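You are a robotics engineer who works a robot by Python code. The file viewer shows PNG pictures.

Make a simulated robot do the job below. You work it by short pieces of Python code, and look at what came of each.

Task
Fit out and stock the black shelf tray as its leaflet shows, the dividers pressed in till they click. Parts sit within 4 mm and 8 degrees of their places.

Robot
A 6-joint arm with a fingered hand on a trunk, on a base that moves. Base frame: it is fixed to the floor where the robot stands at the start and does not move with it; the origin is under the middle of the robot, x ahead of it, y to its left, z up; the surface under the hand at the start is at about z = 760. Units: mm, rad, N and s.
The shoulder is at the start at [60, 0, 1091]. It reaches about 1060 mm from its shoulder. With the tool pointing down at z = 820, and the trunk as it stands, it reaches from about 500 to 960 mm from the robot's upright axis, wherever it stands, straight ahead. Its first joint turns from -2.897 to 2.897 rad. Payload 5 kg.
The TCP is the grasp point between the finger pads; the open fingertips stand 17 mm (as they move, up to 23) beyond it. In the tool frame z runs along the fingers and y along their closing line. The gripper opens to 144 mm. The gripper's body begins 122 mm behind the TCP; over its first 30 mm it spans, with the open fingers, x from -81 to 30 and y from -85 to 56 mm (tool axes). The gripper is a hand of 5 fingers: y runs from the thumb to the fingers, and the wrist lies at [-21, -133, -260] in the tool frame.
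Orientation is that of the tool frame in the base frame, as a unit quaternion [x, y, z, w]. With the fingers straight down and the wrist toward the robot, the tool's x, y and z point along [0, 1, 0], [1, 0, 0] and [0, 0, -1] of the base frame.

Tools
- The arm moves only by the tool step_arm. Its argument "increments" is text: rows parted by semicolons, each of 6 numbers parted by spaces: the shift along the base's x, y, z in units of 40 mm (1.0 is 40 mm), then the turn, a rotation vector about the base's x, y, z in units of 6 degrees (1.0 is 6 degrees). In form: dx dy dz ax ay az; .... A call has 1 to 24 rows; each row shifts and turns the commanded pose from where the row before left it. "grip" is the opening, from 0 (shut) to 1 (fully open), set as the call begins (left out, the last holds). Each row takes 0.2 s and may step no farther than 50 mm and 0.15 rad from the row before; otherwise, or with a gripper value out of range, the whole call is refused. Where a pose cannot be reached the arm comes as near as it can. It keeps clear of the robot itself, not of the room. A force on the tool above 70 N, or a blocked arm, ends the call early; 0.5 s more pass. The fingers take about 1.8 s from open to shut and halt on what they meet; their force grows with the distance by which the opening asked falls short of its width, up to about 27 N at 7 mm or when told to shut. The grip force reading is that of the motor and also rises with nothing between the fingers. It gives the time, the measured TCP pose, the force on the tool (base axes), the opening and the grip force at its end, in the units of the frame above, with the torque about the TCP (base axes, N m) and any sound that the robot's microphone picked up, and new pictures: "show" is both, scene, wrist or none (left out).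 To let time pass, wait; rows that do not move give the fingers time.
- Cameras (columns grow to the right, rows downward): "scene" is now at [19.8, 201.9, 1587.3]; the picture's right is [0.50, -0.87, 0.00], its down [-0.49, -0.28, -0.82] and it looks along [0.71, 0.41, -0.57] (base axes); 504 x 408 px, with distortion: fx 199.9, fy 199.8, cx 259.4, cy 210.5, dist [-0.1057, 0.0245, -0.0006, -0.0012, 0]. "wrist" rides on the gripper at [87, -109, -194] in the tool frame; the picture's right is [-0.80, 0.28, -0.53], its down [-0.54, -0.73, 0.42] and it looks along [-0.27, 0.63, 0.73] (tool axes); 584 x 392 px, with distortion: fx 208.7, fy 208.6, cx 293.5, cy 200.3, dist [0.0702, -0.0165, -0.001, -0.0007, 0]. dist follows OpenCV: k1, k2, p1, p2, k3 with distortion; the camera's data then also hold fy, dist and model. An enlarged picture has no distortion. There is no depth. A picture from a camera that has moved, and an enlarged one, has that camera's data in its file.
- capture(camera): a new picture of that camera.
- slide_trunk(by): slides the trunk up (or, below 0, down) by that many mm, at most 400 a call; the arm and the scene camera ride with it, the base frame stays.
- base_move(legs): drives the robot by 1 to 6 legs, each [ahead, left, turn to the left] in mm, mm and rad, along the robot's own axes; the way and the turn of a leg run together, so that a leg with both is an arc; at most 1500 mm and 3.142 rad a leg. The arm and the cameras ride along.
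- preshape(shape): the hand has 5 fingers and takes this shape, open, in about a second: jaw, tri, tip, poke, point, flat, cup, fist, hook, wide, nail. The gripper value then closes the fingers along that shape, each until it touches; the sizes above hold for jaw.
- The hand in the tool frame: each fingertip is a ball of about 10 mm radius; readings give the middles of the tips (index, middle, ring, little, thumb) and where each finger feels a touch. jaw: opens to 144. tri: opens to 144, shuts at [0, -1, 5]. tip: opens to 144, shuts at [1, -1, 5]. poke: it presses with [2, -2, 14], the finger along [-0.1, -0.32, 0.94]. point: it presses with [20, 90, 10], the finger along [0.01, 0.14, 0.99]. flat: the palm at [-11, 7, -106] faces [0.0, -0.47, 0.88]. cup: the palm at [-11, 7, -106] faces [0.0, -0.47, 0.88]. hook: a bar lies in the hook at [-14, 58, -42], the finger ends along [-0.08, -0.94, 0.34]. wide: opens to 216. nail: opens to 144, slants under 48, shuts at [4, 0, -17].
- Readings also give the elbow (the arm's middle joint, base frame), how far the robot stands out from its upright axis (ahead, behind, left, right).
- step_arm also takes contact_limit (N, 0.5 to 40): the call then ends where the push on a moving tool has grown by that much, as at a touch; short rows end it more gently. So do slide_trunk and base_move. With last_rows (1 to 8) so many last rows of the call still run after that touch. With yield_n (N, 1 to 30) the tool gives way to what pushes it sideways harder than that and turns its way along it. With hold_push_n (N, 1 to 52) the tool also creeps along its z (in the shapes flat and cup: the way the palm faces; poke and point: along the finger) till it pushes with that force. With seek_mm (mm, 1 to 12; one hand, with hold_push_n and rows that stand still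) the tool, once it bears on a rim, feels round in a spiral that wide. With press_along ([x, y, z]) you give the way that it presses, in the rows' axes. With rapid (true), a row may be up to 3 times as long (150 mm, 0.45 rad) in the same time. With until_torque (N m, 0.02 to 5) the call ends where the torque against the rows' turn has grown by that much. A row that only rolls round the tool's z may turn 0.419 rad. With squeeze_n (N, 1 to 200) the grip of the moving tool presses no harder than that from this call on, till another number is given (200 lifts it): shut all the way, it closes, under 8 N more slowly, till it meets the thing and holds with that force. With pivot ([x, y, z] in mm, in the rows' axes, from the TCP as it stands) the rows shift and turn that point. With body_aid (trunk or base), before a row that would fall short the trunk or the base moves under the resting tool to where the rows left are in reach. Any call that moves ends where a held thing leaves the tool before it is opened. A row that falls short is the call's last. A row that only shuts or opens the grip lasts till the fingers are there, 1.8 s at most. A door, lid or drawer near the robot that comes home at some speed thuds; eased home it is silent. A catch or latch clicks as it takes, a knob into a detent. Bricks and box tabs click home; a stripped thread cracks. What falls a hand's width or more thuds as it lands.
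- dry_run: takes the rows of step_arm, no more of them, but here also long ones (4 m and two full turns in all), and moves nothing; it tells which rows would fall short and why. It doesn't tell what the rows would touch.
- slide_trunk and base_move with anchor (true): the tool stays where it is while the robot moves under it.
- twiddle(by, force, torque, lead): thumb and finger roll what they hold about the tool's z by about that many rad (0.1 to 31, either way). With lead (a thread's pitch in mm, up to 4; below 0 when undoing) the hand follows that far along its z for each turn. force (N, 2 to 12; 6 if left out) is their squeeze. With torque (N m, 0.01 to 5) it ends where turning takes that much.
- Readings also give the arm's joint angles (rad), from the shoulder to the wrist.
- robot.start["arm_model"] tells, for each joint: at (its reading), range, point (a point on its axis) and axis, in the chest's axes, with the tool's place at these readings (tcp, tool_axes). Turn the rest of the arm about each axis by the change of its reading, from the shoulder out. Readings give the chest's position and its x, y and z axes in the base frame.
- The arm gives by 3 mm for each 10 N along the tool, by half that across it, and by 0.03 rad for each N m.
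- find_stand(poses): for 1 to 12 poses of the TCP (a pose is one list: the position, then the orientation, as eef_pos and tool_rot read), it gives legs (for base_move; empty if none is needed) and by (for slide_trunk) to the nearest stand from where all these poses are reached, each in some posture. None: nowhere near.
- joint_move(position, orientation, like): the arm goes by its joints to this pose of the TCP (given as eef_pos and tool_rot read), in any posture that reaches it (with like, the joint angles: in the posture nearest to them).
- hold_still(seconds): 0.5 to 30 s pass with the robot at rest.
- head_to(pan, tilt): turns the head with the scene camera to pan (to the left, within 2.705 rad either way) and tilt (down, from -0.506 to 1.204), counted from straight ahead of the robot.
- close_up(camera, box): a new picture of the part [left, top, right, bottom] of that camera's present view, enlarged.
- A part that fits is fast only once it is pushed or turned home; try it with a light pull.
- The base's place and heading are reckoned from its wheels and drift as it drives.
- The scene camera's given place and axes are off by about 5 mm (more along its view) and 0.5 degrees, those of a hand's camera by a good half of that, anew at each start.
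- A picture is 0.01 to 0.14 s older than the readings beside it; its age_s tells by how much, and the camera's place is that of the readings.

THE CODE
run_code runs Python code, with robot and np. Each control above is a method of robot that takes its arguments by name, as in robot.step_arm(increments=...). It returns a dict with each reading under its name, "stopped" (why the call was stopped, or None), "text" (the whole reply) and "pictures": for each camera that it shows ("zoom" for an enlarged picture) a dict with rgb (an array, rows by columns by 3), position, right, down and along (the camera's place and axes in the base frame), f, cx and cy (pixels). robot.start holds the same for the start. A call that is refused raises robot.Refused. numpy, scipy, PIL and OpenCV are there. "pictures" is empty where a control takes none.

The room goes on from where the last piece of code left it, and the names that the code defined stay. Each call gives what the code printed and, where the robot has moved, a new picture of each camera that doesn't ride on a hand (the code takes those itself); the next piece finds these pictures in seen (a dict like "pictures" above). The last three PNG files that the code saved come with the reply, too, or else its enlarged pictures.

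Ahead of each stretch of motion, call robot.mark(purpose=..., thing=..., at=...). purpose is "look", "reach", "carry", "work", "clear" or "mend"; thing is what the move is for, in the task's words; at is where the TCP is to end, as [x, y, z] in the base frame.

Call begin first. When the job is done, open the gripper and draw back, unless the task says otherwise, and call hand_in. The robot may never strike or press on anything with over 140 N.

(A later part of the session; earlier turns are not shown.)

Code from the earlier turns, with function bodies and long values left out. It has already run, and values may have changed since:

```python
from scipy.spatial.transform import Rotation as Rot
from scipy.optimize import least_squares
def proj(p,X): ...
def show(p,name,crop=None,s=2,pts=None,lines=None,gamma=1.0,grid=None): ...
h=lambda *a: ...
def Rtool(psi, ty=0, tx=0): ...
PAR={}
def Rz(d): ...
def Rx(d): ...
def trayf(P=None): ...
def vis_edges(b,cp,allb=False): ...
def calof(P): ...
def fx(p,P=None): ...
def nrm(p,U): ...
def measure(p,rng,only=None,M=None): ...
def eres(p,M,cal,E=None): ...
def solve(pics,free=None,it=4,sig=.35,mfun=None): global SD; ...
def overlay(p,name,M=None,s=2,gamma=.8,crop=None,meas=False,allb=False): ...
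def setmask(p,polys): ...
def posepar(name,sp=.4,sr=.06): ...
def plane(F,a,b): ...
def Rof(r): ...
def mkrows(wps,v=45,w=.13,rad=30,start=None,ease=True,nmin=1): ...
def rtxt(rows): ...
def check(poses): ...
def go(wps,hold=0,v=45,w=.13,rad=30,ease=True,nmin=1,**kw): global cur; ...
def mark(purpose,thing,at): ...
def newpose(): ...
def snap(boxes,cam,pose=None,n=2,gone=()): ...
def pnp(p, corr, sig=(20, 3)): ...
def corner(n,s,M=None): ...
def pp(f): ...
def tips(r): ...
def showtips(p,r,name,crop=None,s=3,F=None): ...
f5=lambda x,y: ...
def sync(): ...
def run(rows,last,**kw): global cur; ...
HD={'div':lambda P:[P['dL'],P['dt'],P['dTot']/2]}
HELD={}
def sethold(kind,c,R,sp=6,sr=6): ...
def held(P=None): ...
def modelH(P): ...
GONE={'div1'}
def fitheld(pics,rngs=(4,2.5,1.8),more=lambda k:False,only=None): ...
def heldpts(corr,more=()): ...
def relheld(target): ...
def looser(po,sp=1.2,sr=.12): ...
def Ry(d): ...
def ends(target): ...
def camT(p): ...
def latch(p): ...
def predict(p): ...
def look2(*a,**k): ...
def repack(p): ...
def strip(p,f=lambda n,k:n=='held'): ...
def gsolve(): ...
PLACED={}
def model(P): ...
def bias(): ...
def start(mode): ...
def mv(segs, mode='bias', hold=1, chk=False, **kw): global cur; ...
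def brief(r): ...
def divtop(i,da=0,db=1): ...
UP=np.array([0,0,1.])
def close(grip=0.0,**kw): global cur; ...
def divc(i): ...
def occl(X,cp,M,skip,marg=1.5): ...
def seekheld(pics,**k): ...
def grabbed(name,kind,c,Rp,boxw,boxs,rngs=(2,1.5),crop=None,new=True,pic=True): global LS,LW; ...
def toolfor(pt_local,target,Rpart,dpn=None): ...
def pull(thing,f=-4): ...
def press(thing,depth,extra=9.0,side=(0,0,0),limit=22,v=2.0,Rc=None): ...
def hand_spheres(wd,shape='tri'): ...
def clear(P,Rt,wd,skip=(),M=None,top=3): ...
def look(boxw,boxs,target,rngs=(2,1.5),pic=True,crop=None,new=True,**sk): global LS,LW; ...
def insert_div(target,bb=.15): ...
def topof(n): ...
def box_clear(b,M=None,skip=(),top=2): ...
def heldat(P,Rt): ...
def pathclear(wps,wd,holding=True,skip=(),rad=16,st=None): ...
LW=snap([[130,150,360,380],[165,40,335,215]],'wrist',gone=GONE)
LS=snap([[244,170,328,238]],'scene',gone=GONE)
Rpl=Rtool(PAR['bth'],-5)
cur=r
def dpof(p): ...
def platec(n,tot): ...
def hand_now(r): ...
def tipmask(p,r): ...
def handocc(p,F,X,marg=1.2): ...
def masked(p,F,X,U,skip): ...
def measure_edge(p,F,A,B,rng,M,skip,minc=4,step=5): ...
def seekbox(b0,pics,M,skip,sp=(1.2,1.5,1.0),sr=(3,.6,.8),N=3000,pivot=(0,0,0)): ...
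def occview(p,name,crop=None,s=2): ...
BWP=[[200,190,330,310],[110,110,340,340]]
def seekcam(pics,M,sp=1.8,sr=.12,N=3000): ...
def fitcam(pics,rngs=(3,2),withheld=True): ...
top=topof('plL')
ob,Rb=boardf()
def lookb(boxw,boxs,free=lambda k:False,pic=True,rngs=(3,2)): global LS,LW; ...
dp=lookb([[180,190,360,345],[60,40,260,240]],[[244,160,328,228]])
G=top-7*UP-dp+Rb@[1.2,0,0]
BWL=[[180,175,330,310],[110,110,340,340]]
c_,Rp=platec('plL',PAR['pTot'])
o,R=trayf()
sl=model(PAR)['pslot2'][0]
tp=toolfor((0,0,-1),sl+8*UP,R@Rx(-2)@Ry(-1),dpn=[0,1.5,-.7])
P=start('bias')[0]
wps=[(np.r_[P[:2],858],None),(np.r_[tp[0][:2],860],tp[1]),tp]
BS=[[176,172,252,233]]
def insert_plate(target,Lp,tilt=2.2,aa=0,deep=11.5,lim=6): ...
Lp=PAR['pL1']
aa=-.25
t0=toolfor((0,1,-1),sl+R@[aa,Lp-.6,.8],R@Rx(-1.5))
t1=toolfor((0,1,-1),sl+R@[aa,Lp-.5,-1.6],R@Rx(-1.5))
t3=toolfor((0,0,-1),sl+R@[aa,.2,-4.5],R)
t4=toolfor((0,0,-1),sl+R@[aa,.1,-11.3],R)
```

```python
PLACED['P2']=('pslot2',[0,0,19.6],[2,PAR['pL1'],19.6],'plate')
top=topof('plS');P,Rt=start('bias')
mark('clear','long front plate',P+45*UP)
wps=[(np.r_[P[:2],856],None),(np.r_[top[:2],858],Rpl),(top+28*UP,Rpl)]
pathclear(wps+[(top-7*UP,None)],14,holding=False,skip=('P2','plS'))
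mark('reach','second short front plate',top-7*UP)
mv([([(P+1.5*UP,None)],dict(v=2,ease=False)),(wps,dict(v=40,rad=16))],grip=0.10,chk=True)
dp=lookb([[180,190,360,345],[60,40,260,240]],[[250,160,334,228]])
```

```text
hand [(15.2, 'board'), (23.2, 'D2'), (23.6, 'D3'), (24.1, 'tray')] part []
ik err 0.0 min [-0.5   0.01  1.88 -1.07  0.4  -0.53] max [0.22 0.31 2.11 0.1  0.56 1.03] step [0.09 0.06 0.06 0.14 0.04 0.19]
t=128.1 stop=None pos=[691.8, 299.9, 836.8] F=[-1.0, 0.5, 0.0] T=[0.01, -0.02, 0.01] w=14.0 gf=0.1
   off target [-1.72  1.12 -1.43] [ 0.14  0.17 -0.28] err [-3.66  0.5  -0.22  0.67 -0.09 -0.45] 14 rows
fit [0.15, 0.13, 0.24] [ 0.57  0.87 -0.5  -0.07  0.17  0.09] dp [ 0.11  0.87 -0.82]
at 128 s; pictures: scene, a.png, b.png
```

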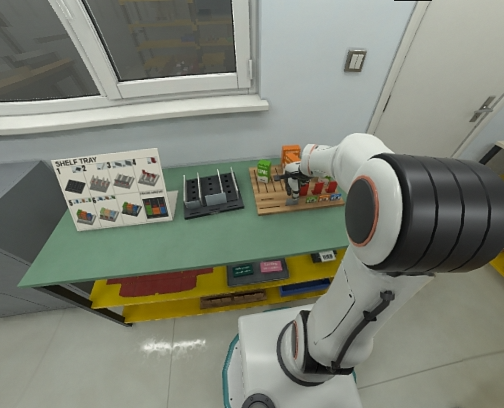

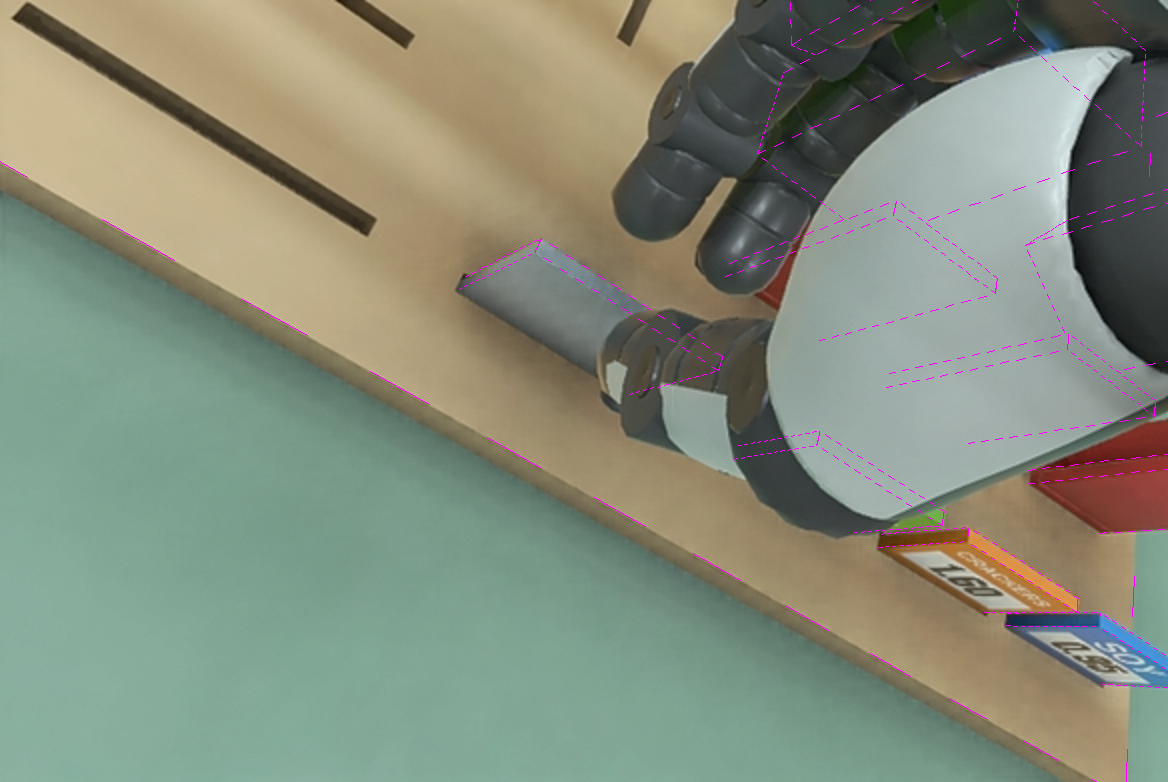

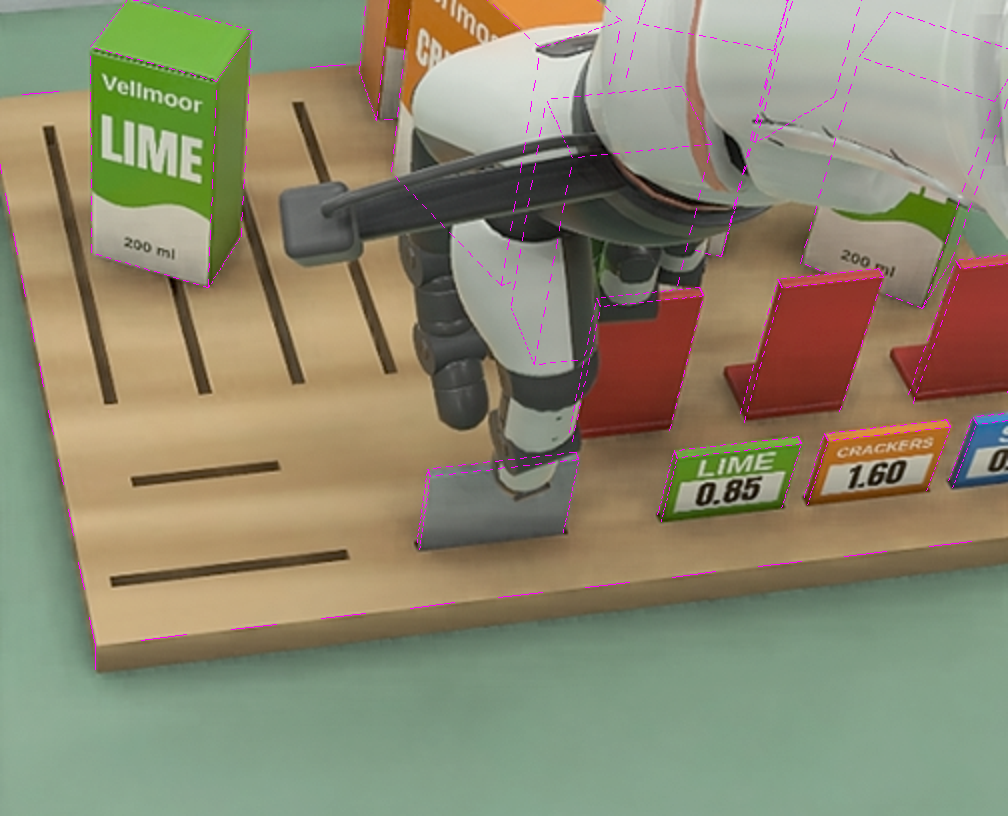

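```python
G=top-7*UP-dp+Rb@[1.2,0,0]
mark('reach','second short front plate',G)
mv([([(G,Rpl)],dict(v=14))],mode='meas',hold=0)
close()
c_,Rp=platec('plS',PAR['pTot'])
grabbed('plS','pS',c_+Rb@[1.5,0,0],Rp@Ry(3),[BWP[0],[130,150,360,345]],[[258,172,326,227]],pic=False)
assert cur['grip_force']>20 and sum(t is not None for t in cur['touch'])==3
o,R=trayf();sl=model(PAR)['pslot3'][0]
tp=toolfor((0,0,-1),sl+7*UP+R@[.7,-.5,0],R@Rx(-2.5)@Ry(-1)@Rz(-.5),dpn=[.3,1.5,0]);print(tp[0])
P=start('bias')[0];wps=[(np.r_[P[:2],858],None),(np.r_[tp[0][:2],860],tp[1]),tp]
pathclear(wps,2,st=[P+18*UP,start('bias')[1]])
mark('carry','second short front plate',tp[0])
mv([([(P+18*UP,None)],dict(v=9,ease=False)),(wps,dict(v=38,rad=16))],chk=True)
HELD['dp']=np.array([0.5,2,0]);BS=[[186,172,262,233]]
look(BWP,BS,'pslot3',sp=(1.5,1,1.2),sr=(1.5,3,2),N=5000)
```

```text
t=129.4 stop=None pos=[695.7, 297.7, 805.1] F=[-0.5, 0.3, 0.3] T=[0.0, 0.01, 0.01] w=14.0 gf=0.1
   off target [ 1.14 -0.55  1.05] [ 0.35 -0.11  0.15] err [-2.52 -0.05  0.83  1.02 -0.19 -0.3 ] 4 rows
t=130.5 stop=None pos=[695.3, 297.9, 805.2] F=[-0.1, 0.0, -0.1] T=[0.0, 0.02, 0.01] w=0.3 gf=27.4 mean force=[-0.04, 0.14, 0.21] touch=[[11.6, 2.1, 5.1], [-12.7, 1.7, 5.2], None, None, [0.2, -1.7, 4.3]]
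seek [ 0.95 -0.63  0.36 -1.69 -2.07 -1.28]
fit [0.14, 0.06, 0.12] held edges [[3, 5, 7, 9, 11], [5, 7, 9, 11], [5, 7, 8, 9, 11]] sd [0.46 0.15 0.55 0.26 0.9  0.31]
   sk93 [ 0.15  0.02 -0.18 -0.01  0.03 -0.03]
   wk92 [ 0.39  1.26 -0.85 -0.01  0.14  0.04]
held moved [ 1.17 -0.73  0.19] [-1.38 -2.24 -1.12] in tool [ 0.84  0.8  18.29] dp [-0.02  1.33 -1.18]
[676.07 568.36 823.  ]
hand [(8.1, 'D4'), (8.3, 'D3'), (17.7, 'P2'), (24.2, 'red1')] part [(5.7, 'tray'), (8.5, 'D4'), (9.2, 'D3'), (10.7, 'P2')]
ik err 0.0 min [-0.33  0.02  1.89 -0.7   0.33 -0.56] max [0.22 0.24 2.13 0.17 0.52 0.54] step [0.09 0.04 0.05 0.12 0.06 0.16]
t=134.0 stop=None pos=[672.7, 571.8, 819.5] F=[0.2, 0.0, -0.5] T=[0.01, 0.0, -0.02] w=0.3 gf=26.6 touch=[[12.6, 1.9, 5.0], [-11.3, 2.2, 5.3], None, None, [0.0, -1.5, 4.3]]
   off target [-3.37  3.44 -3.5 ] [ 0.23  0.23 -0.1 ] err [-5.29  2.97 -2.63  0.89  0.12 -0.28] 13 rows
seek [-1.34  0.74  0.33  0.35  2.84  0.64]
fit [0.23, 0.14, 0.08] held edges [[2, 3, 4, 5, 7, 9, 11], [4, 5, 7, 9, 11], [4, 5, 7, 8, 9]] sd [0.23 0.06 0.29 0.13 0.14 0.25]
   wk94 [ 0.19  1.91 -1.59 -0.05 -0.06 -0.01]
   sk95 [ 0.12 -0.15 -0.26 -0.01  0.    0.02]
held bottom rel pslot3 [-2.11  5.84  5.67] rot xyz [-1.89  1.74 -0.09]
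  end -1 [-2.14  5.86  6.59]
  end 1 [-2.09  5.83  4.74]
   moved in hand [-1.56  0.87  0.69] [0.38 2.78 0.67] dp [ 0.37  1.72 -1.39]
at 134 s; pictures: scene, a.png, b.png
```

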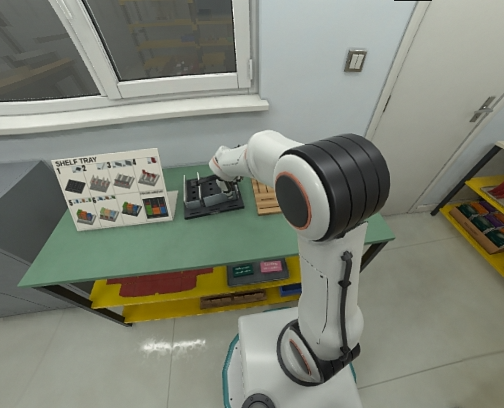

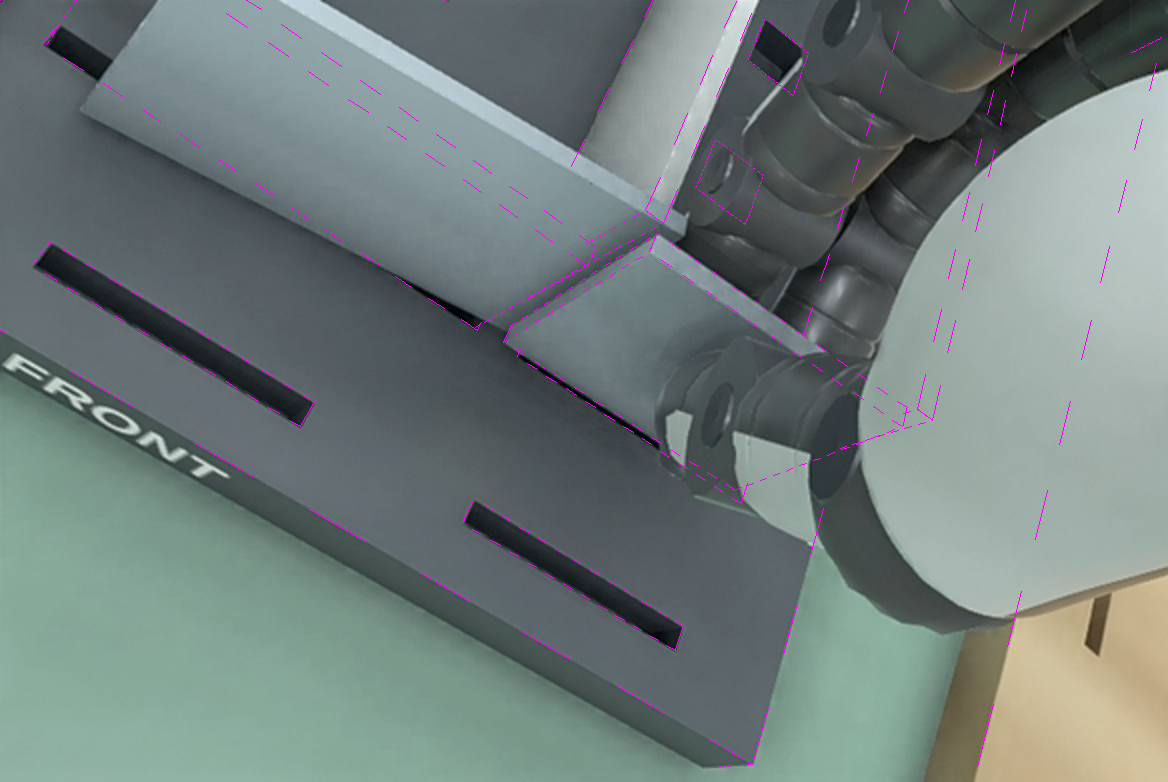

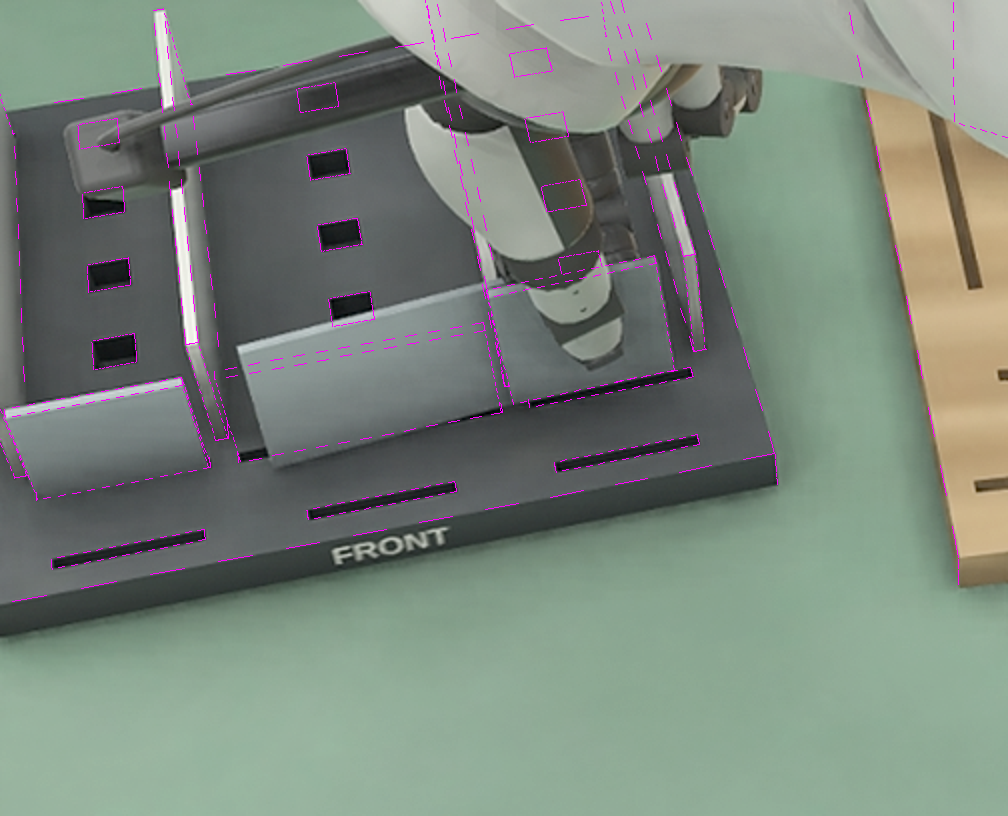

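```python
Zw=snap([[165,165,290,260],[225,205,290,255]],'wrist',pose=LW[0]['pose'],gone=GONE);Zs=snap([[200,186,240,218]],'scene',pose=LS[0]['pose'],gone=GONE)
for p in Zw+Zs: tipmask(p,cur)
show(Zw[0],'a',gamma=.6);show(Zw[1],'b',gamma=.6);show(Zs[0],'c',gamma=.6)
```

```text
at 134 s; pictures: a.png, b.png, c.png
```

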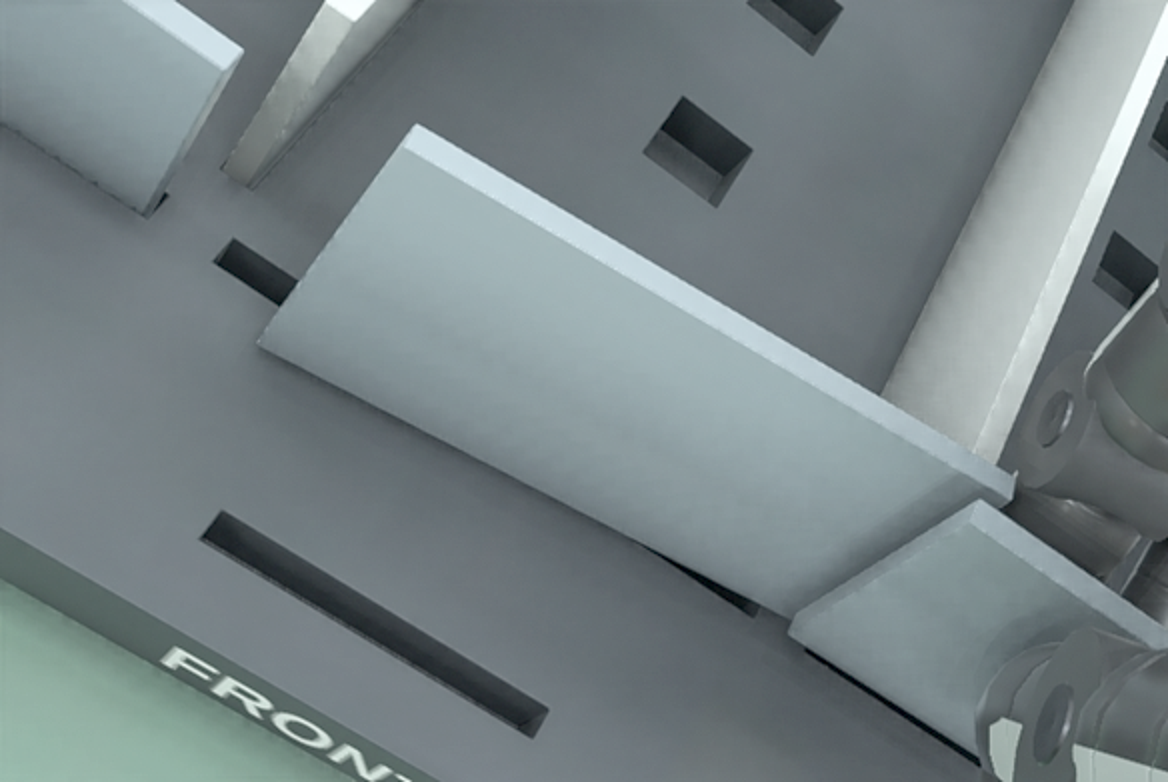

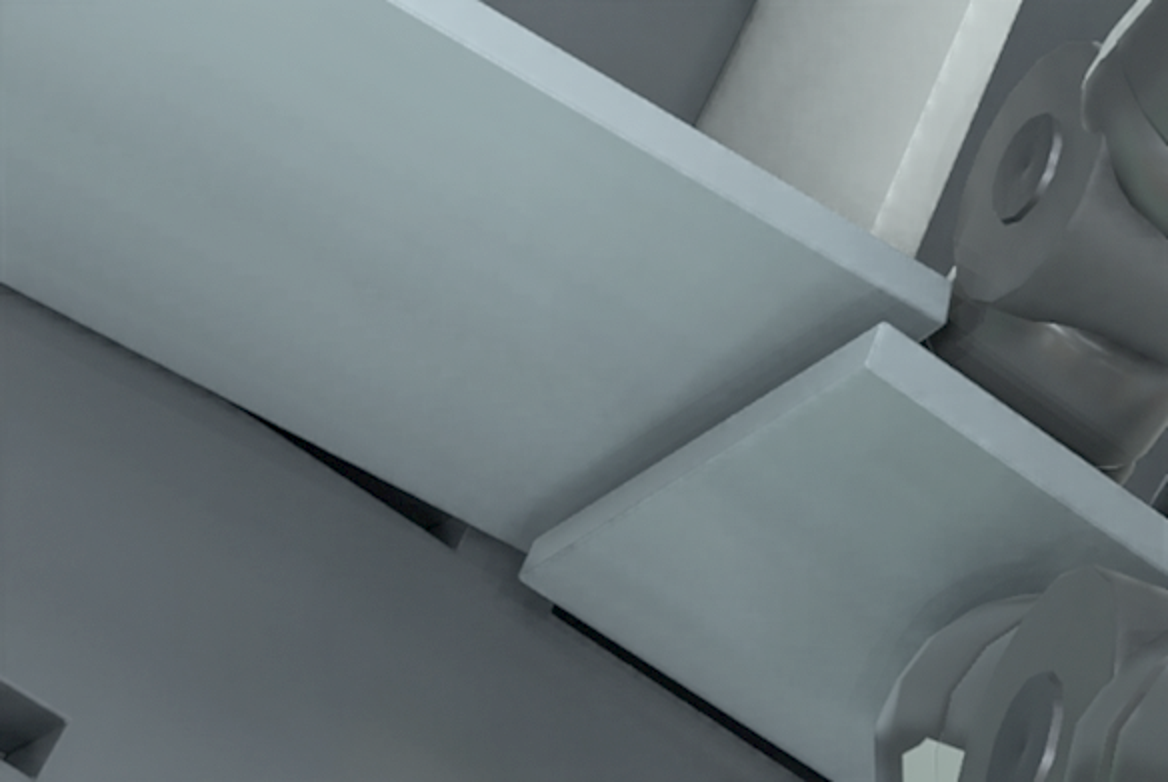

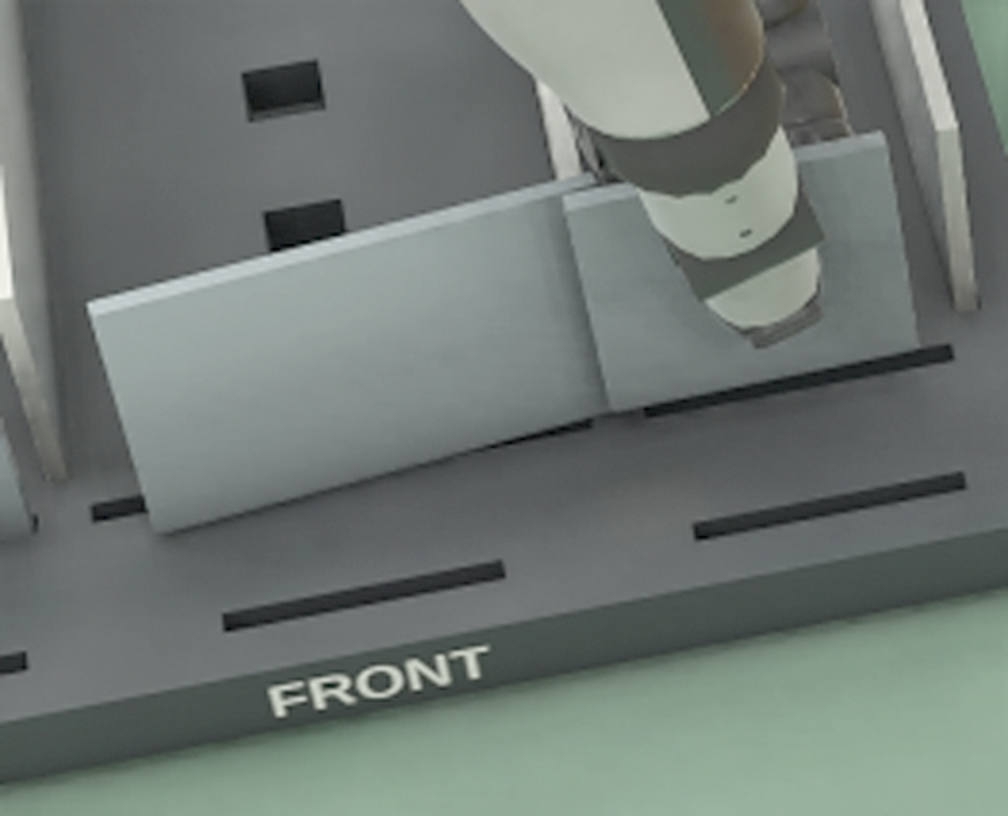

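```python
o,R=trayf();hdL=np.array(HD['pL'](PAR))
corr=[(Zw[0],(1,1,1),h(417,125)),(Zw[0],(-1,1,1),h(402,148)),(Zw[0],(-1,1,-1),h(258,346)),(Zw[0],(1,-1,1),h(1015,478)),(Zw[0],(-1,-1,1),h(1011,499)),(Zs[0],(1,1,1),h(87,304)),(Zs[0],(-1,1,1),h(90,316)),(Zs[0],(-1,1,-1),h(163,534))]
def fitbox(corr,hd,c0,R0):
    def f(x):
        Rr=R0@Rot.from_rotvec(np.radians(x[3:])).as_matrix()
        return np.concatenate([proj(fx(q),c0+x[:3]+Rr@(np.array(s)*hd))[0]-u for q,s,u in corr])
    s=least_squares(f,np.zeros(6));print('rms',np.sqrt(np.mean(s.fun**2)))
    return (c0+s.x[:3],R0@Rot.from_rotvec(np.radians(s.x[3:])).as_matrix(),hd,'box')
LP=fitbox(corr,hdL,o+R@[-80,-9,25],R)
print(R.T@(LP[0]-o),Rot.from_matrix(R.T@LP[1]).as_euler('ZYX',degrees=True))
for s in[(-1,1,-1),(1,1,-1),(-1,-1,-1),(1,-1,-1),(-1,1,1),(1,1,1),(-1,-1,1),(1,-1,1)]: print(s,R.T@(LP[0]+LP[1]@(np.array(s)*hdL)-o))
b=held()
for s in[(1,1,-1),(1,1,1)]: print('held',s,R.T@(b[0]+b[1]@(np.array(s)*b[2])-o))
print(R.T@(tips(cur)[[0,1,4]]+HELD['dp']-o).T)
```

```text
rms 0.6913586946717776
[-79.36  -9.96  24.88] [ 6.31  7.21 -0.56]
(-1, 1, -1) [-89.19  33.     0.26]
(1, 1, -1) [-85.41  33.42  -0.23]
(-1, -1, -1) [-79.4  -54.51   1.11]
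(1, -1, -1) [-75.62 -54.09   0.63]
(-1, 1, 1) [-83.1   34.16  49.14]
(1, 1, 1) [-79.32  34.58  48.65]
(-1, -1, 1) [-73.31 -53.35  49.99]
(1, -1, 1) [-69.53 -52.93  49.51]
held (1, 1, -1) [-80.41 -48.56   4.68]
held (1, 1, 1) [-78.91 -46.94  53.91]
[[-73.85 -74.03 -93.37]
 [-64.59 -88.96 -76.68]
 [ 38.72  41.37  40.35]]
at 134 s; pictures: none, as the robot has not moved
```

```python
del PLACED['P2'];FREEB={'LP':LP}
model1=model
def model(P):
    M=model1(P);M.update(FREEB);return M
Lp=PAR['pL2']
ta=toolfor((0,-1,-1),sl+R@[-2.0,-Lp-.3,5.0],R@Rx(2))
t0=toolfor((0,-1,-1),sl+R@[-.1,-Lp+.2,2.0],R@Rx(2.8))
mark('work','second short front plate into its slot',toolfor((0,0,-1),sl-10*UP,R)[0])
mv([([ta,t0],dict(v=2.8,w=.025,ease=False,rad=1))],mode='meas')
HELD['dp']=HELD['dp']*1.5
look(BWP,BS,'pslot3',sp=(.6,.6,.6),sr=(.8,1,.8))
```

```text
t=135.5 stop=None pos=[679.1, 562.3, 820.7] F=[-0.6, -0.3, 1.1] T=[0.04, -0.05, 0.0] w=0.3 gf=27.2 touch=[[11.7, 2.1, 5.3], [-11.5, 1.9, 4.5], None, None, [0.1, -1.9, 4.5]]
   off target [ 2.19 -1.63  3.64] [ 0.06 -0.24 -0.07] err [-3.11  1.34  1.01  0.95 -0.1  -0.34] 6 rows
seek [-0.24  0.15  0.24  0.26  0.02 -0.16]
fit [0.19, 0.13, 0.12] held edges [[4, 5, 7, 9, 11], [4, 5, 7, 9, 11], [4, 5, 7, 8, 9, 11]] sd [0.24 0.08 0.32 0.2  0.16 0.27]
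   sk97 [ 0.04 -0.53 -0.24  0.    0.    0.02]
   wk96 [-0.12  0.93  0.3   0.04 -0.13  0.06]
held bottom rel pslot3 [ 0.55 -1.68  5.31] rot xyz [ 3.   -0.12  0.07]
  end -1 [ 0.58 -1.64  3.84]
  end 1 [ 0.51 -1.72  6.78]
   moved in hand [-0.23  0.17  0.29] [0.23 0.01 0.  ] dp [0.33 1.2  0.61]
at 136 s; pictures: scene, a.png, b.png
```

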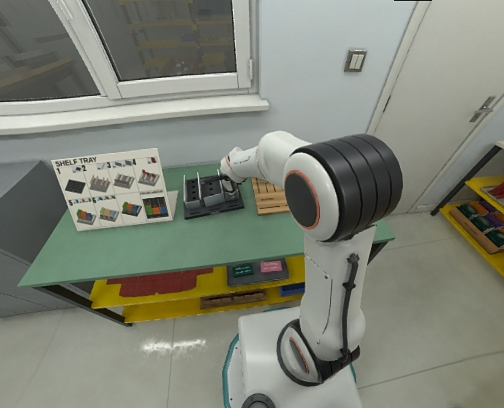

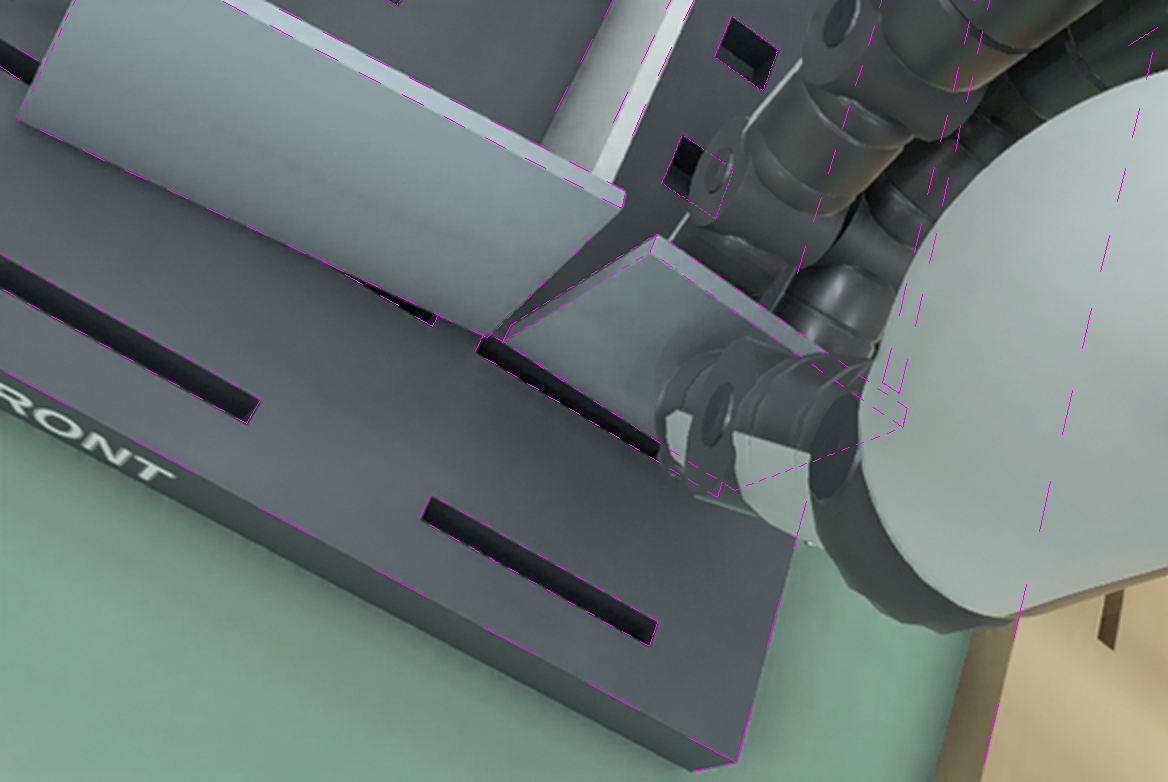

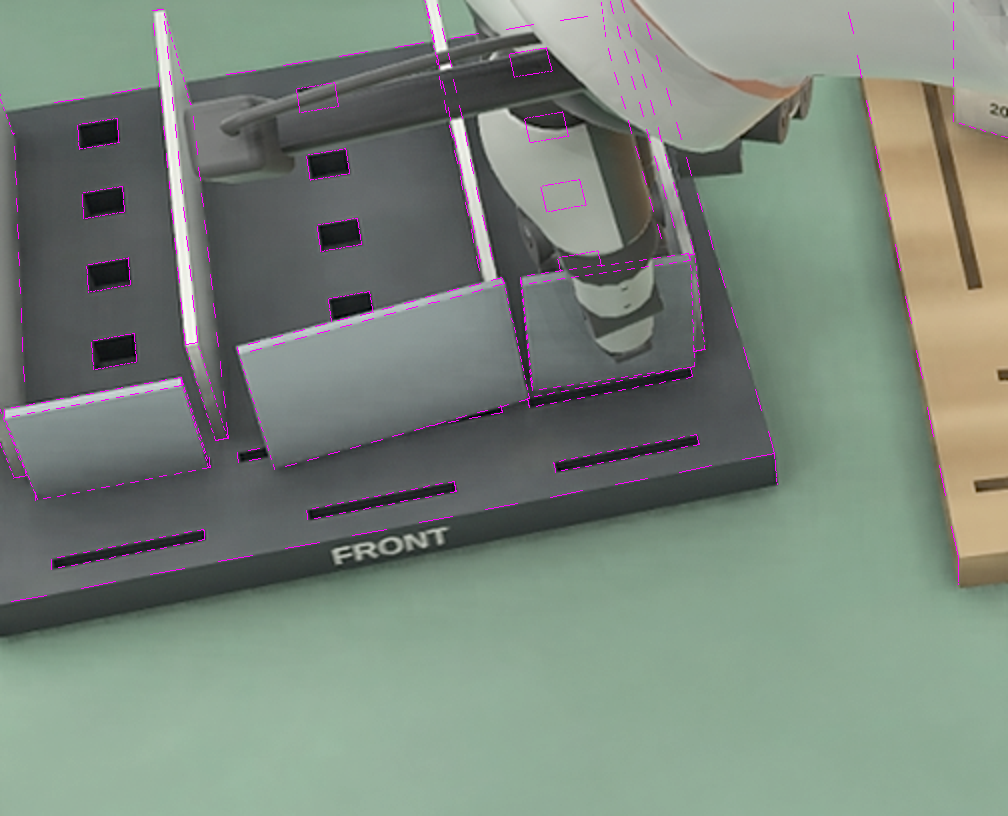

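```python
aa=-.15
t0=toolfor((0,-1,-1),sl+R@[aa,-Lp+.5,1.3],R@Rx(2.8))
t1=toolfor((0,-1,-1),sl+R@[aa,-Lp+.4,-1.5],R@Rx(2.8))
t2=toolfor((0,-1,-1),sl+R@[aa,-Lp-.4,-2.3],R@Rx(2.6))
t3=toolfor((0,0,-1),sl+R@[aa,-.4,-5],R@Rx(.5));t4=toolfor((0,0,-1),sl+R@[aa,-.2,-11.3],R)
mv([([t0],dict(v=2,w=.02,ease=False)),([t1],dict(v=1.5,ease=False)),([t2,t3],dict(v=1.8,w=.02,rad=0,ease=False)),([t4],dict(v=2.3,ease=False))],mode='meas',contact_limit=5)
HELD['dp']=HELD['dp']*1.5
look(BWP,BS,'pslot3',sp=(.8,.6,.8),sr=(1.5,1.5,.8))
```

```text
t=137.9 stop=None pos=[676.8, 565.9, 804.4] F=[0.6, -0.1, 3.5] T=[0.02, 0.0, 0.0] w=0.3 gf=26.8 touch=[[11.6, 2.2, 4.8], [-12.1, 2.6, 4.1], None, None, [-0.2, -2.3, 3.7]]
   off target [-0.28  0.4   0.17] [0.21 0.02 0.07] err [-3.39  1.74  1.17  1.17 -0.09 -0.25] 11 rows
seek [ 0.81 -0.51 -0.48 -0.65 -0.44  0.17]
fit [0.23, 0.13, 0.11] held edges [[3, 5, 7, 9, 11], [5, 7, 9, 11], [5, 7, 8, 9, 11]] sd [0.31 0.12 0.42 0.23 0.7  0.39]
   wk98 [ 0.54  1.22 -0.51 -0.03 -0.04 -0.01]
   sk99 [ 0.   -0.46 -0.23 -0.01  0.    0.03]
held bottom rel pslot3 [  0.72  -0.57 -10.  ] rot xyz [-0.54 -1.   -0.06]
  end -1 [ 0.69 -0.57 -9.74]
  end 1 [  0.76  -0.57 -10.27]
   moved in hand [ 0.54 -0.44  0.07] [-0.8  -0.79 -0.08] dp [ 0.65  1.11 -0.39]
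at 138 s; pictures: scene, a.png, b.png
```

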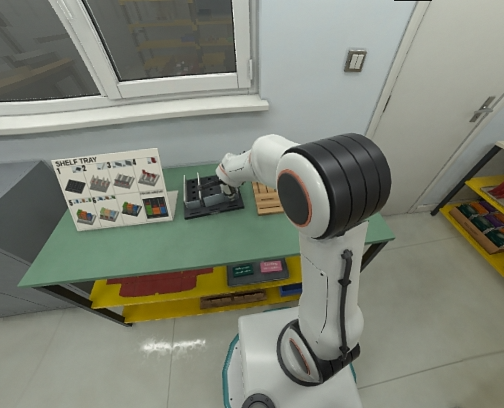

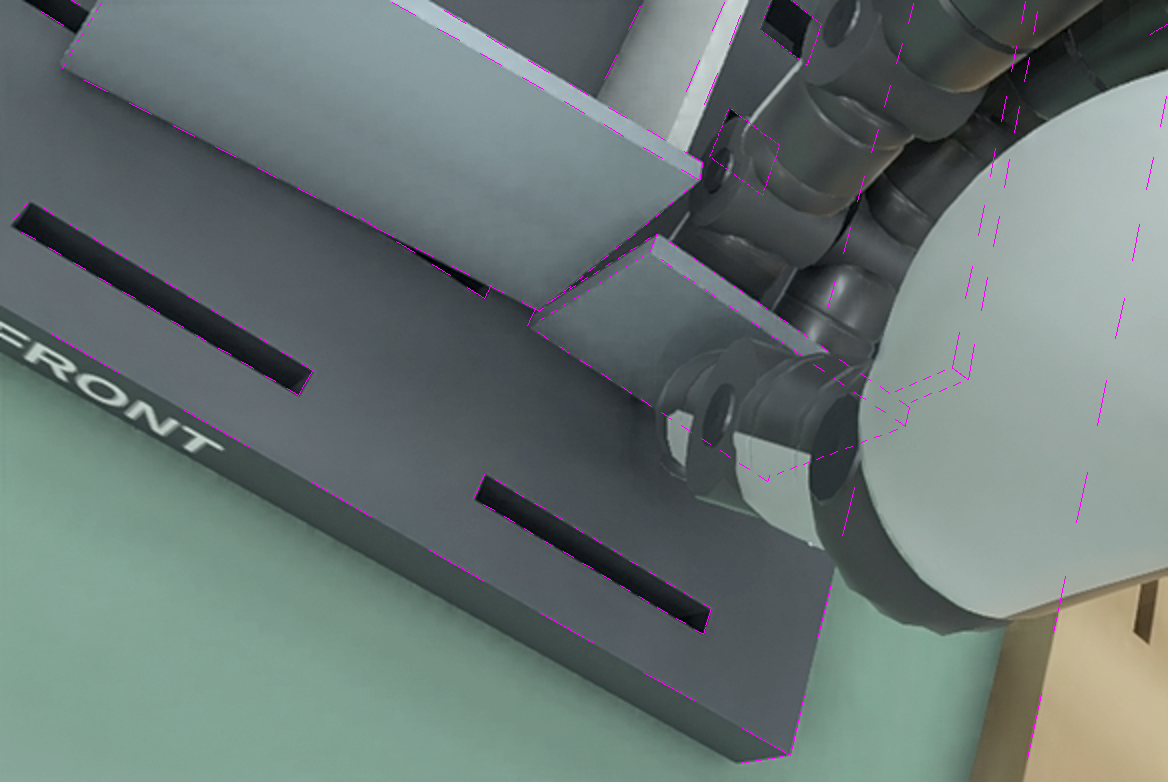

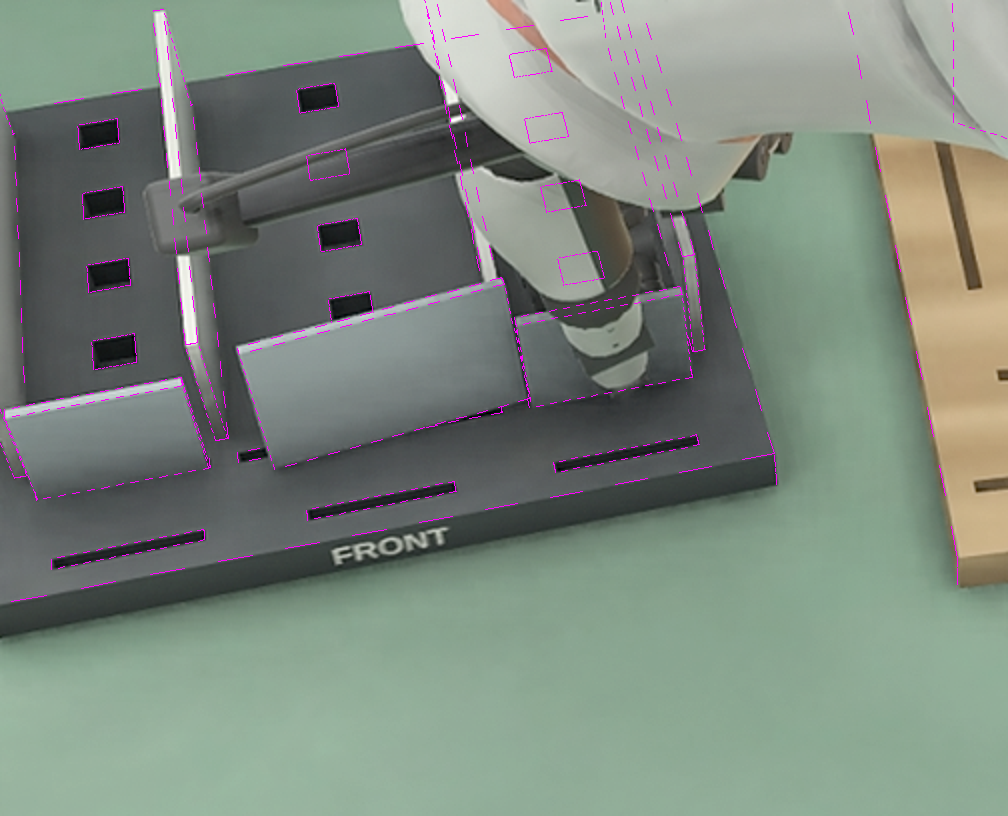

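```python
PLACED['P3']=('pslot3',[0,0,19.6],[2,PAR['pL2'],19.6],'plate')
P,Rt=start('bias');mark('clear','second short front plate',P+48*UP)
close(0.13)
top=LP[0]+LP[1][:,2]*hdL[2];Rm=R@Rz(6.3)@Ry(2.5)@R.T@Rtool(PAR['tth'],-5)
wps=[(P+52*UP,None),(np.r_[top[:2],858],Rm),(top+24*UP,Rm)]
pathclear(wps,19,holding=False,skip=('P3',),rad=10)
mark('mend','long front plate',top-7*UP)
mv([([(P+16*UP,None)],dict(v=8,ease=False)),(wps,dict(v=26,rad=10))],chk=True)
dp=lookb([[180,175,330,310],[110,110,340,340]],[[180,172,256,233]])
```

```text
t=139.4 stop=None pos=[677.0, 566.0, 804.3] F=[0.0, -0.9, 0.1] T=[0.0, 0.04, -0.01] w=18.8 gf=0.1 mean force=[0.08, 0.12, 1.48]
hand [(3.9, 'D4'), (10.8, 'D3'), (12.9, 'LP'), (23.1, 'tray')] part []
ik err 0.0 min [-0.42  0.19  1.73 -0.72  0.35  0.26] max [-0.31  0.31  1.96 -0.52  0.64  0.63] step [0.04 0.04 0.06 0.06 0.07 0.1 ]
t=141.4 stop=None pos=[652.6, 640.5, 847.4] F=[-1.2, 0.0, 0.6] T=[-0.03, -0.01, -0.02] w=18.9 gf=0.1
   off target [-0.66  2.89  0.93] [-0.14  0.02 -0.2 ] err [-3.15  3.03  1.2   0.59 -0.04 -0.49] 9 rows
fit [0.23, 0.11, 0.12] [ 1.04  2.55 -0.88 -0.03 -0.04  0.09] dp [ 1.23  2.67 -0.77]
at 141 s; pictures: scene, a.png, b.png
```

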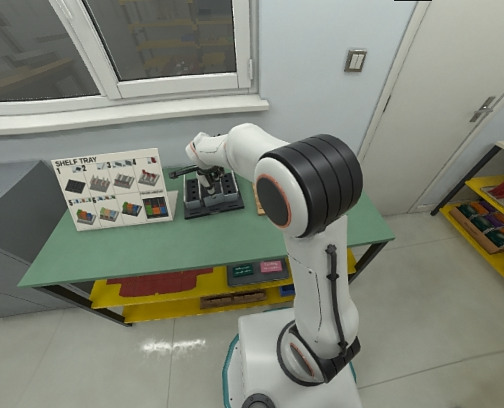

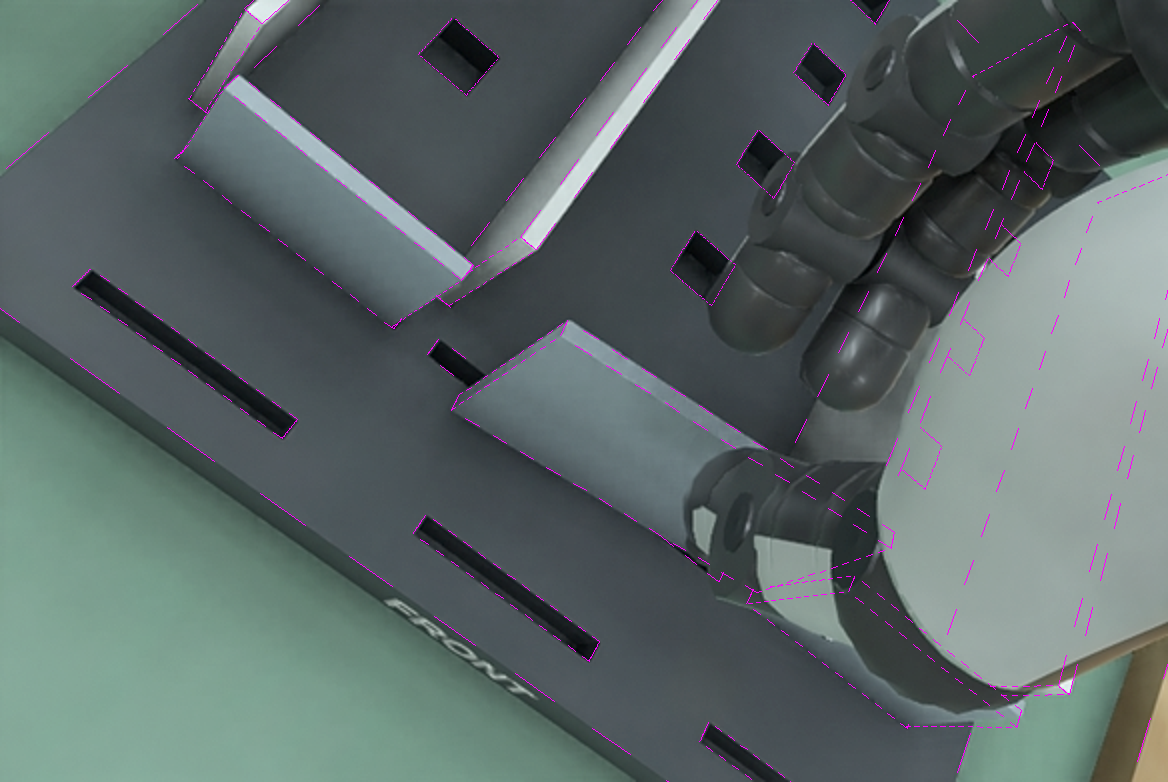

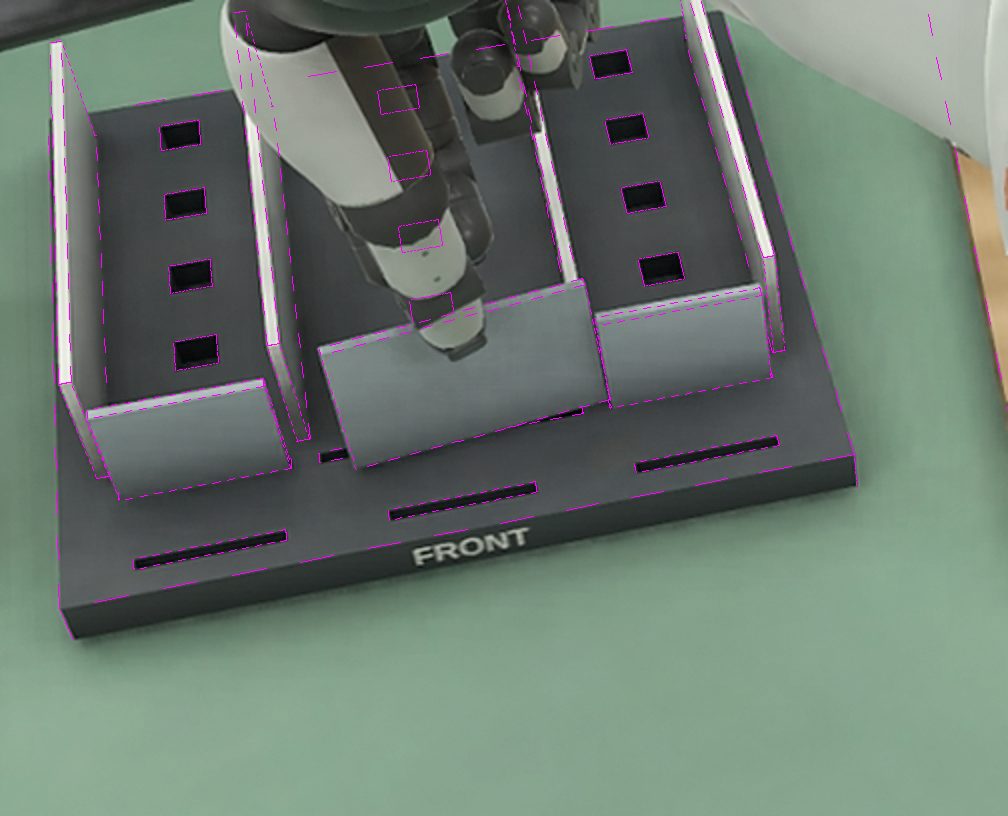

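```python
G=top-7*LP[1][:,2]-dp*.8-LP[1][:,0]*.5
mark('mend','long front plate',G)
mv([([(G,Rm)],dict(v=11))],mode='meas',hold=0)
close()
del FREEB['LP']
BS=[[180,172,256,233]]
grabbed('LP','pL',LP[0],LP[1],BWL,BS);relheld('pslot2');ends('pslot2')
```

```text
t=142.8 stop=None pos=[650.5, 631.3, 816.7] F=[0.1, 0.3, -0.7] T=[0.0, 0.04, -0.01] w=18.9 gf=0.1
   off target [-0.61 -3.44  0.49] [0.02 0.08 0.36] err [-3.76 -0.41  1.69  0.61  0.05 -0.13] 5 rows
t=144.1 stop=None pos=[650.3, 631.5, 816.7] F=[-0.5, 0.4, -1.2] T=[0.03, -0.01, 0.01] w=1.6 gf=27.6 mean force=[0.16, -0.24, 0.26] touch=[[11.8, -0.5, 5.5], [-12.4, 2.2, 4.0], None, None, [-0.2, -3.1, 3.7]]
seek [-2.58  0.56  1.49 -0.76 -1.25  2.82]
fit [0.18, 0.14, 0.11] held edges [[3, 4, 5, 7, 9, 11], [4, 5, 7, 11], [4, 5, 7, 8, 9, 11]] sd [0.16 0.09 0.26 0.16 0.16 0.2 ]
   wk102 [ 0.79  0.59 -0.59  0.03 -0.01  0.07]
   sk103 [ 0.1  -0.19  0.08 -0.02  0.01  0.02]
held moved [-2.59  0.57  1.59] [-0.9  -1.36  2.86] in tool [ 5.33 -0.39 15.8 ] dp [ 0.86  0.85 -0.59]
held bottom rel pslot2 [ -3.97 -10.53   2.27] rot xyz [-1.59  5.79  9.26]
  end -1 [ 3.17 -9.94  3.13]
  end 1 [-11.1  -11.12   1.42]
at 144 s; pictures: scene, a.png, b.png
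```

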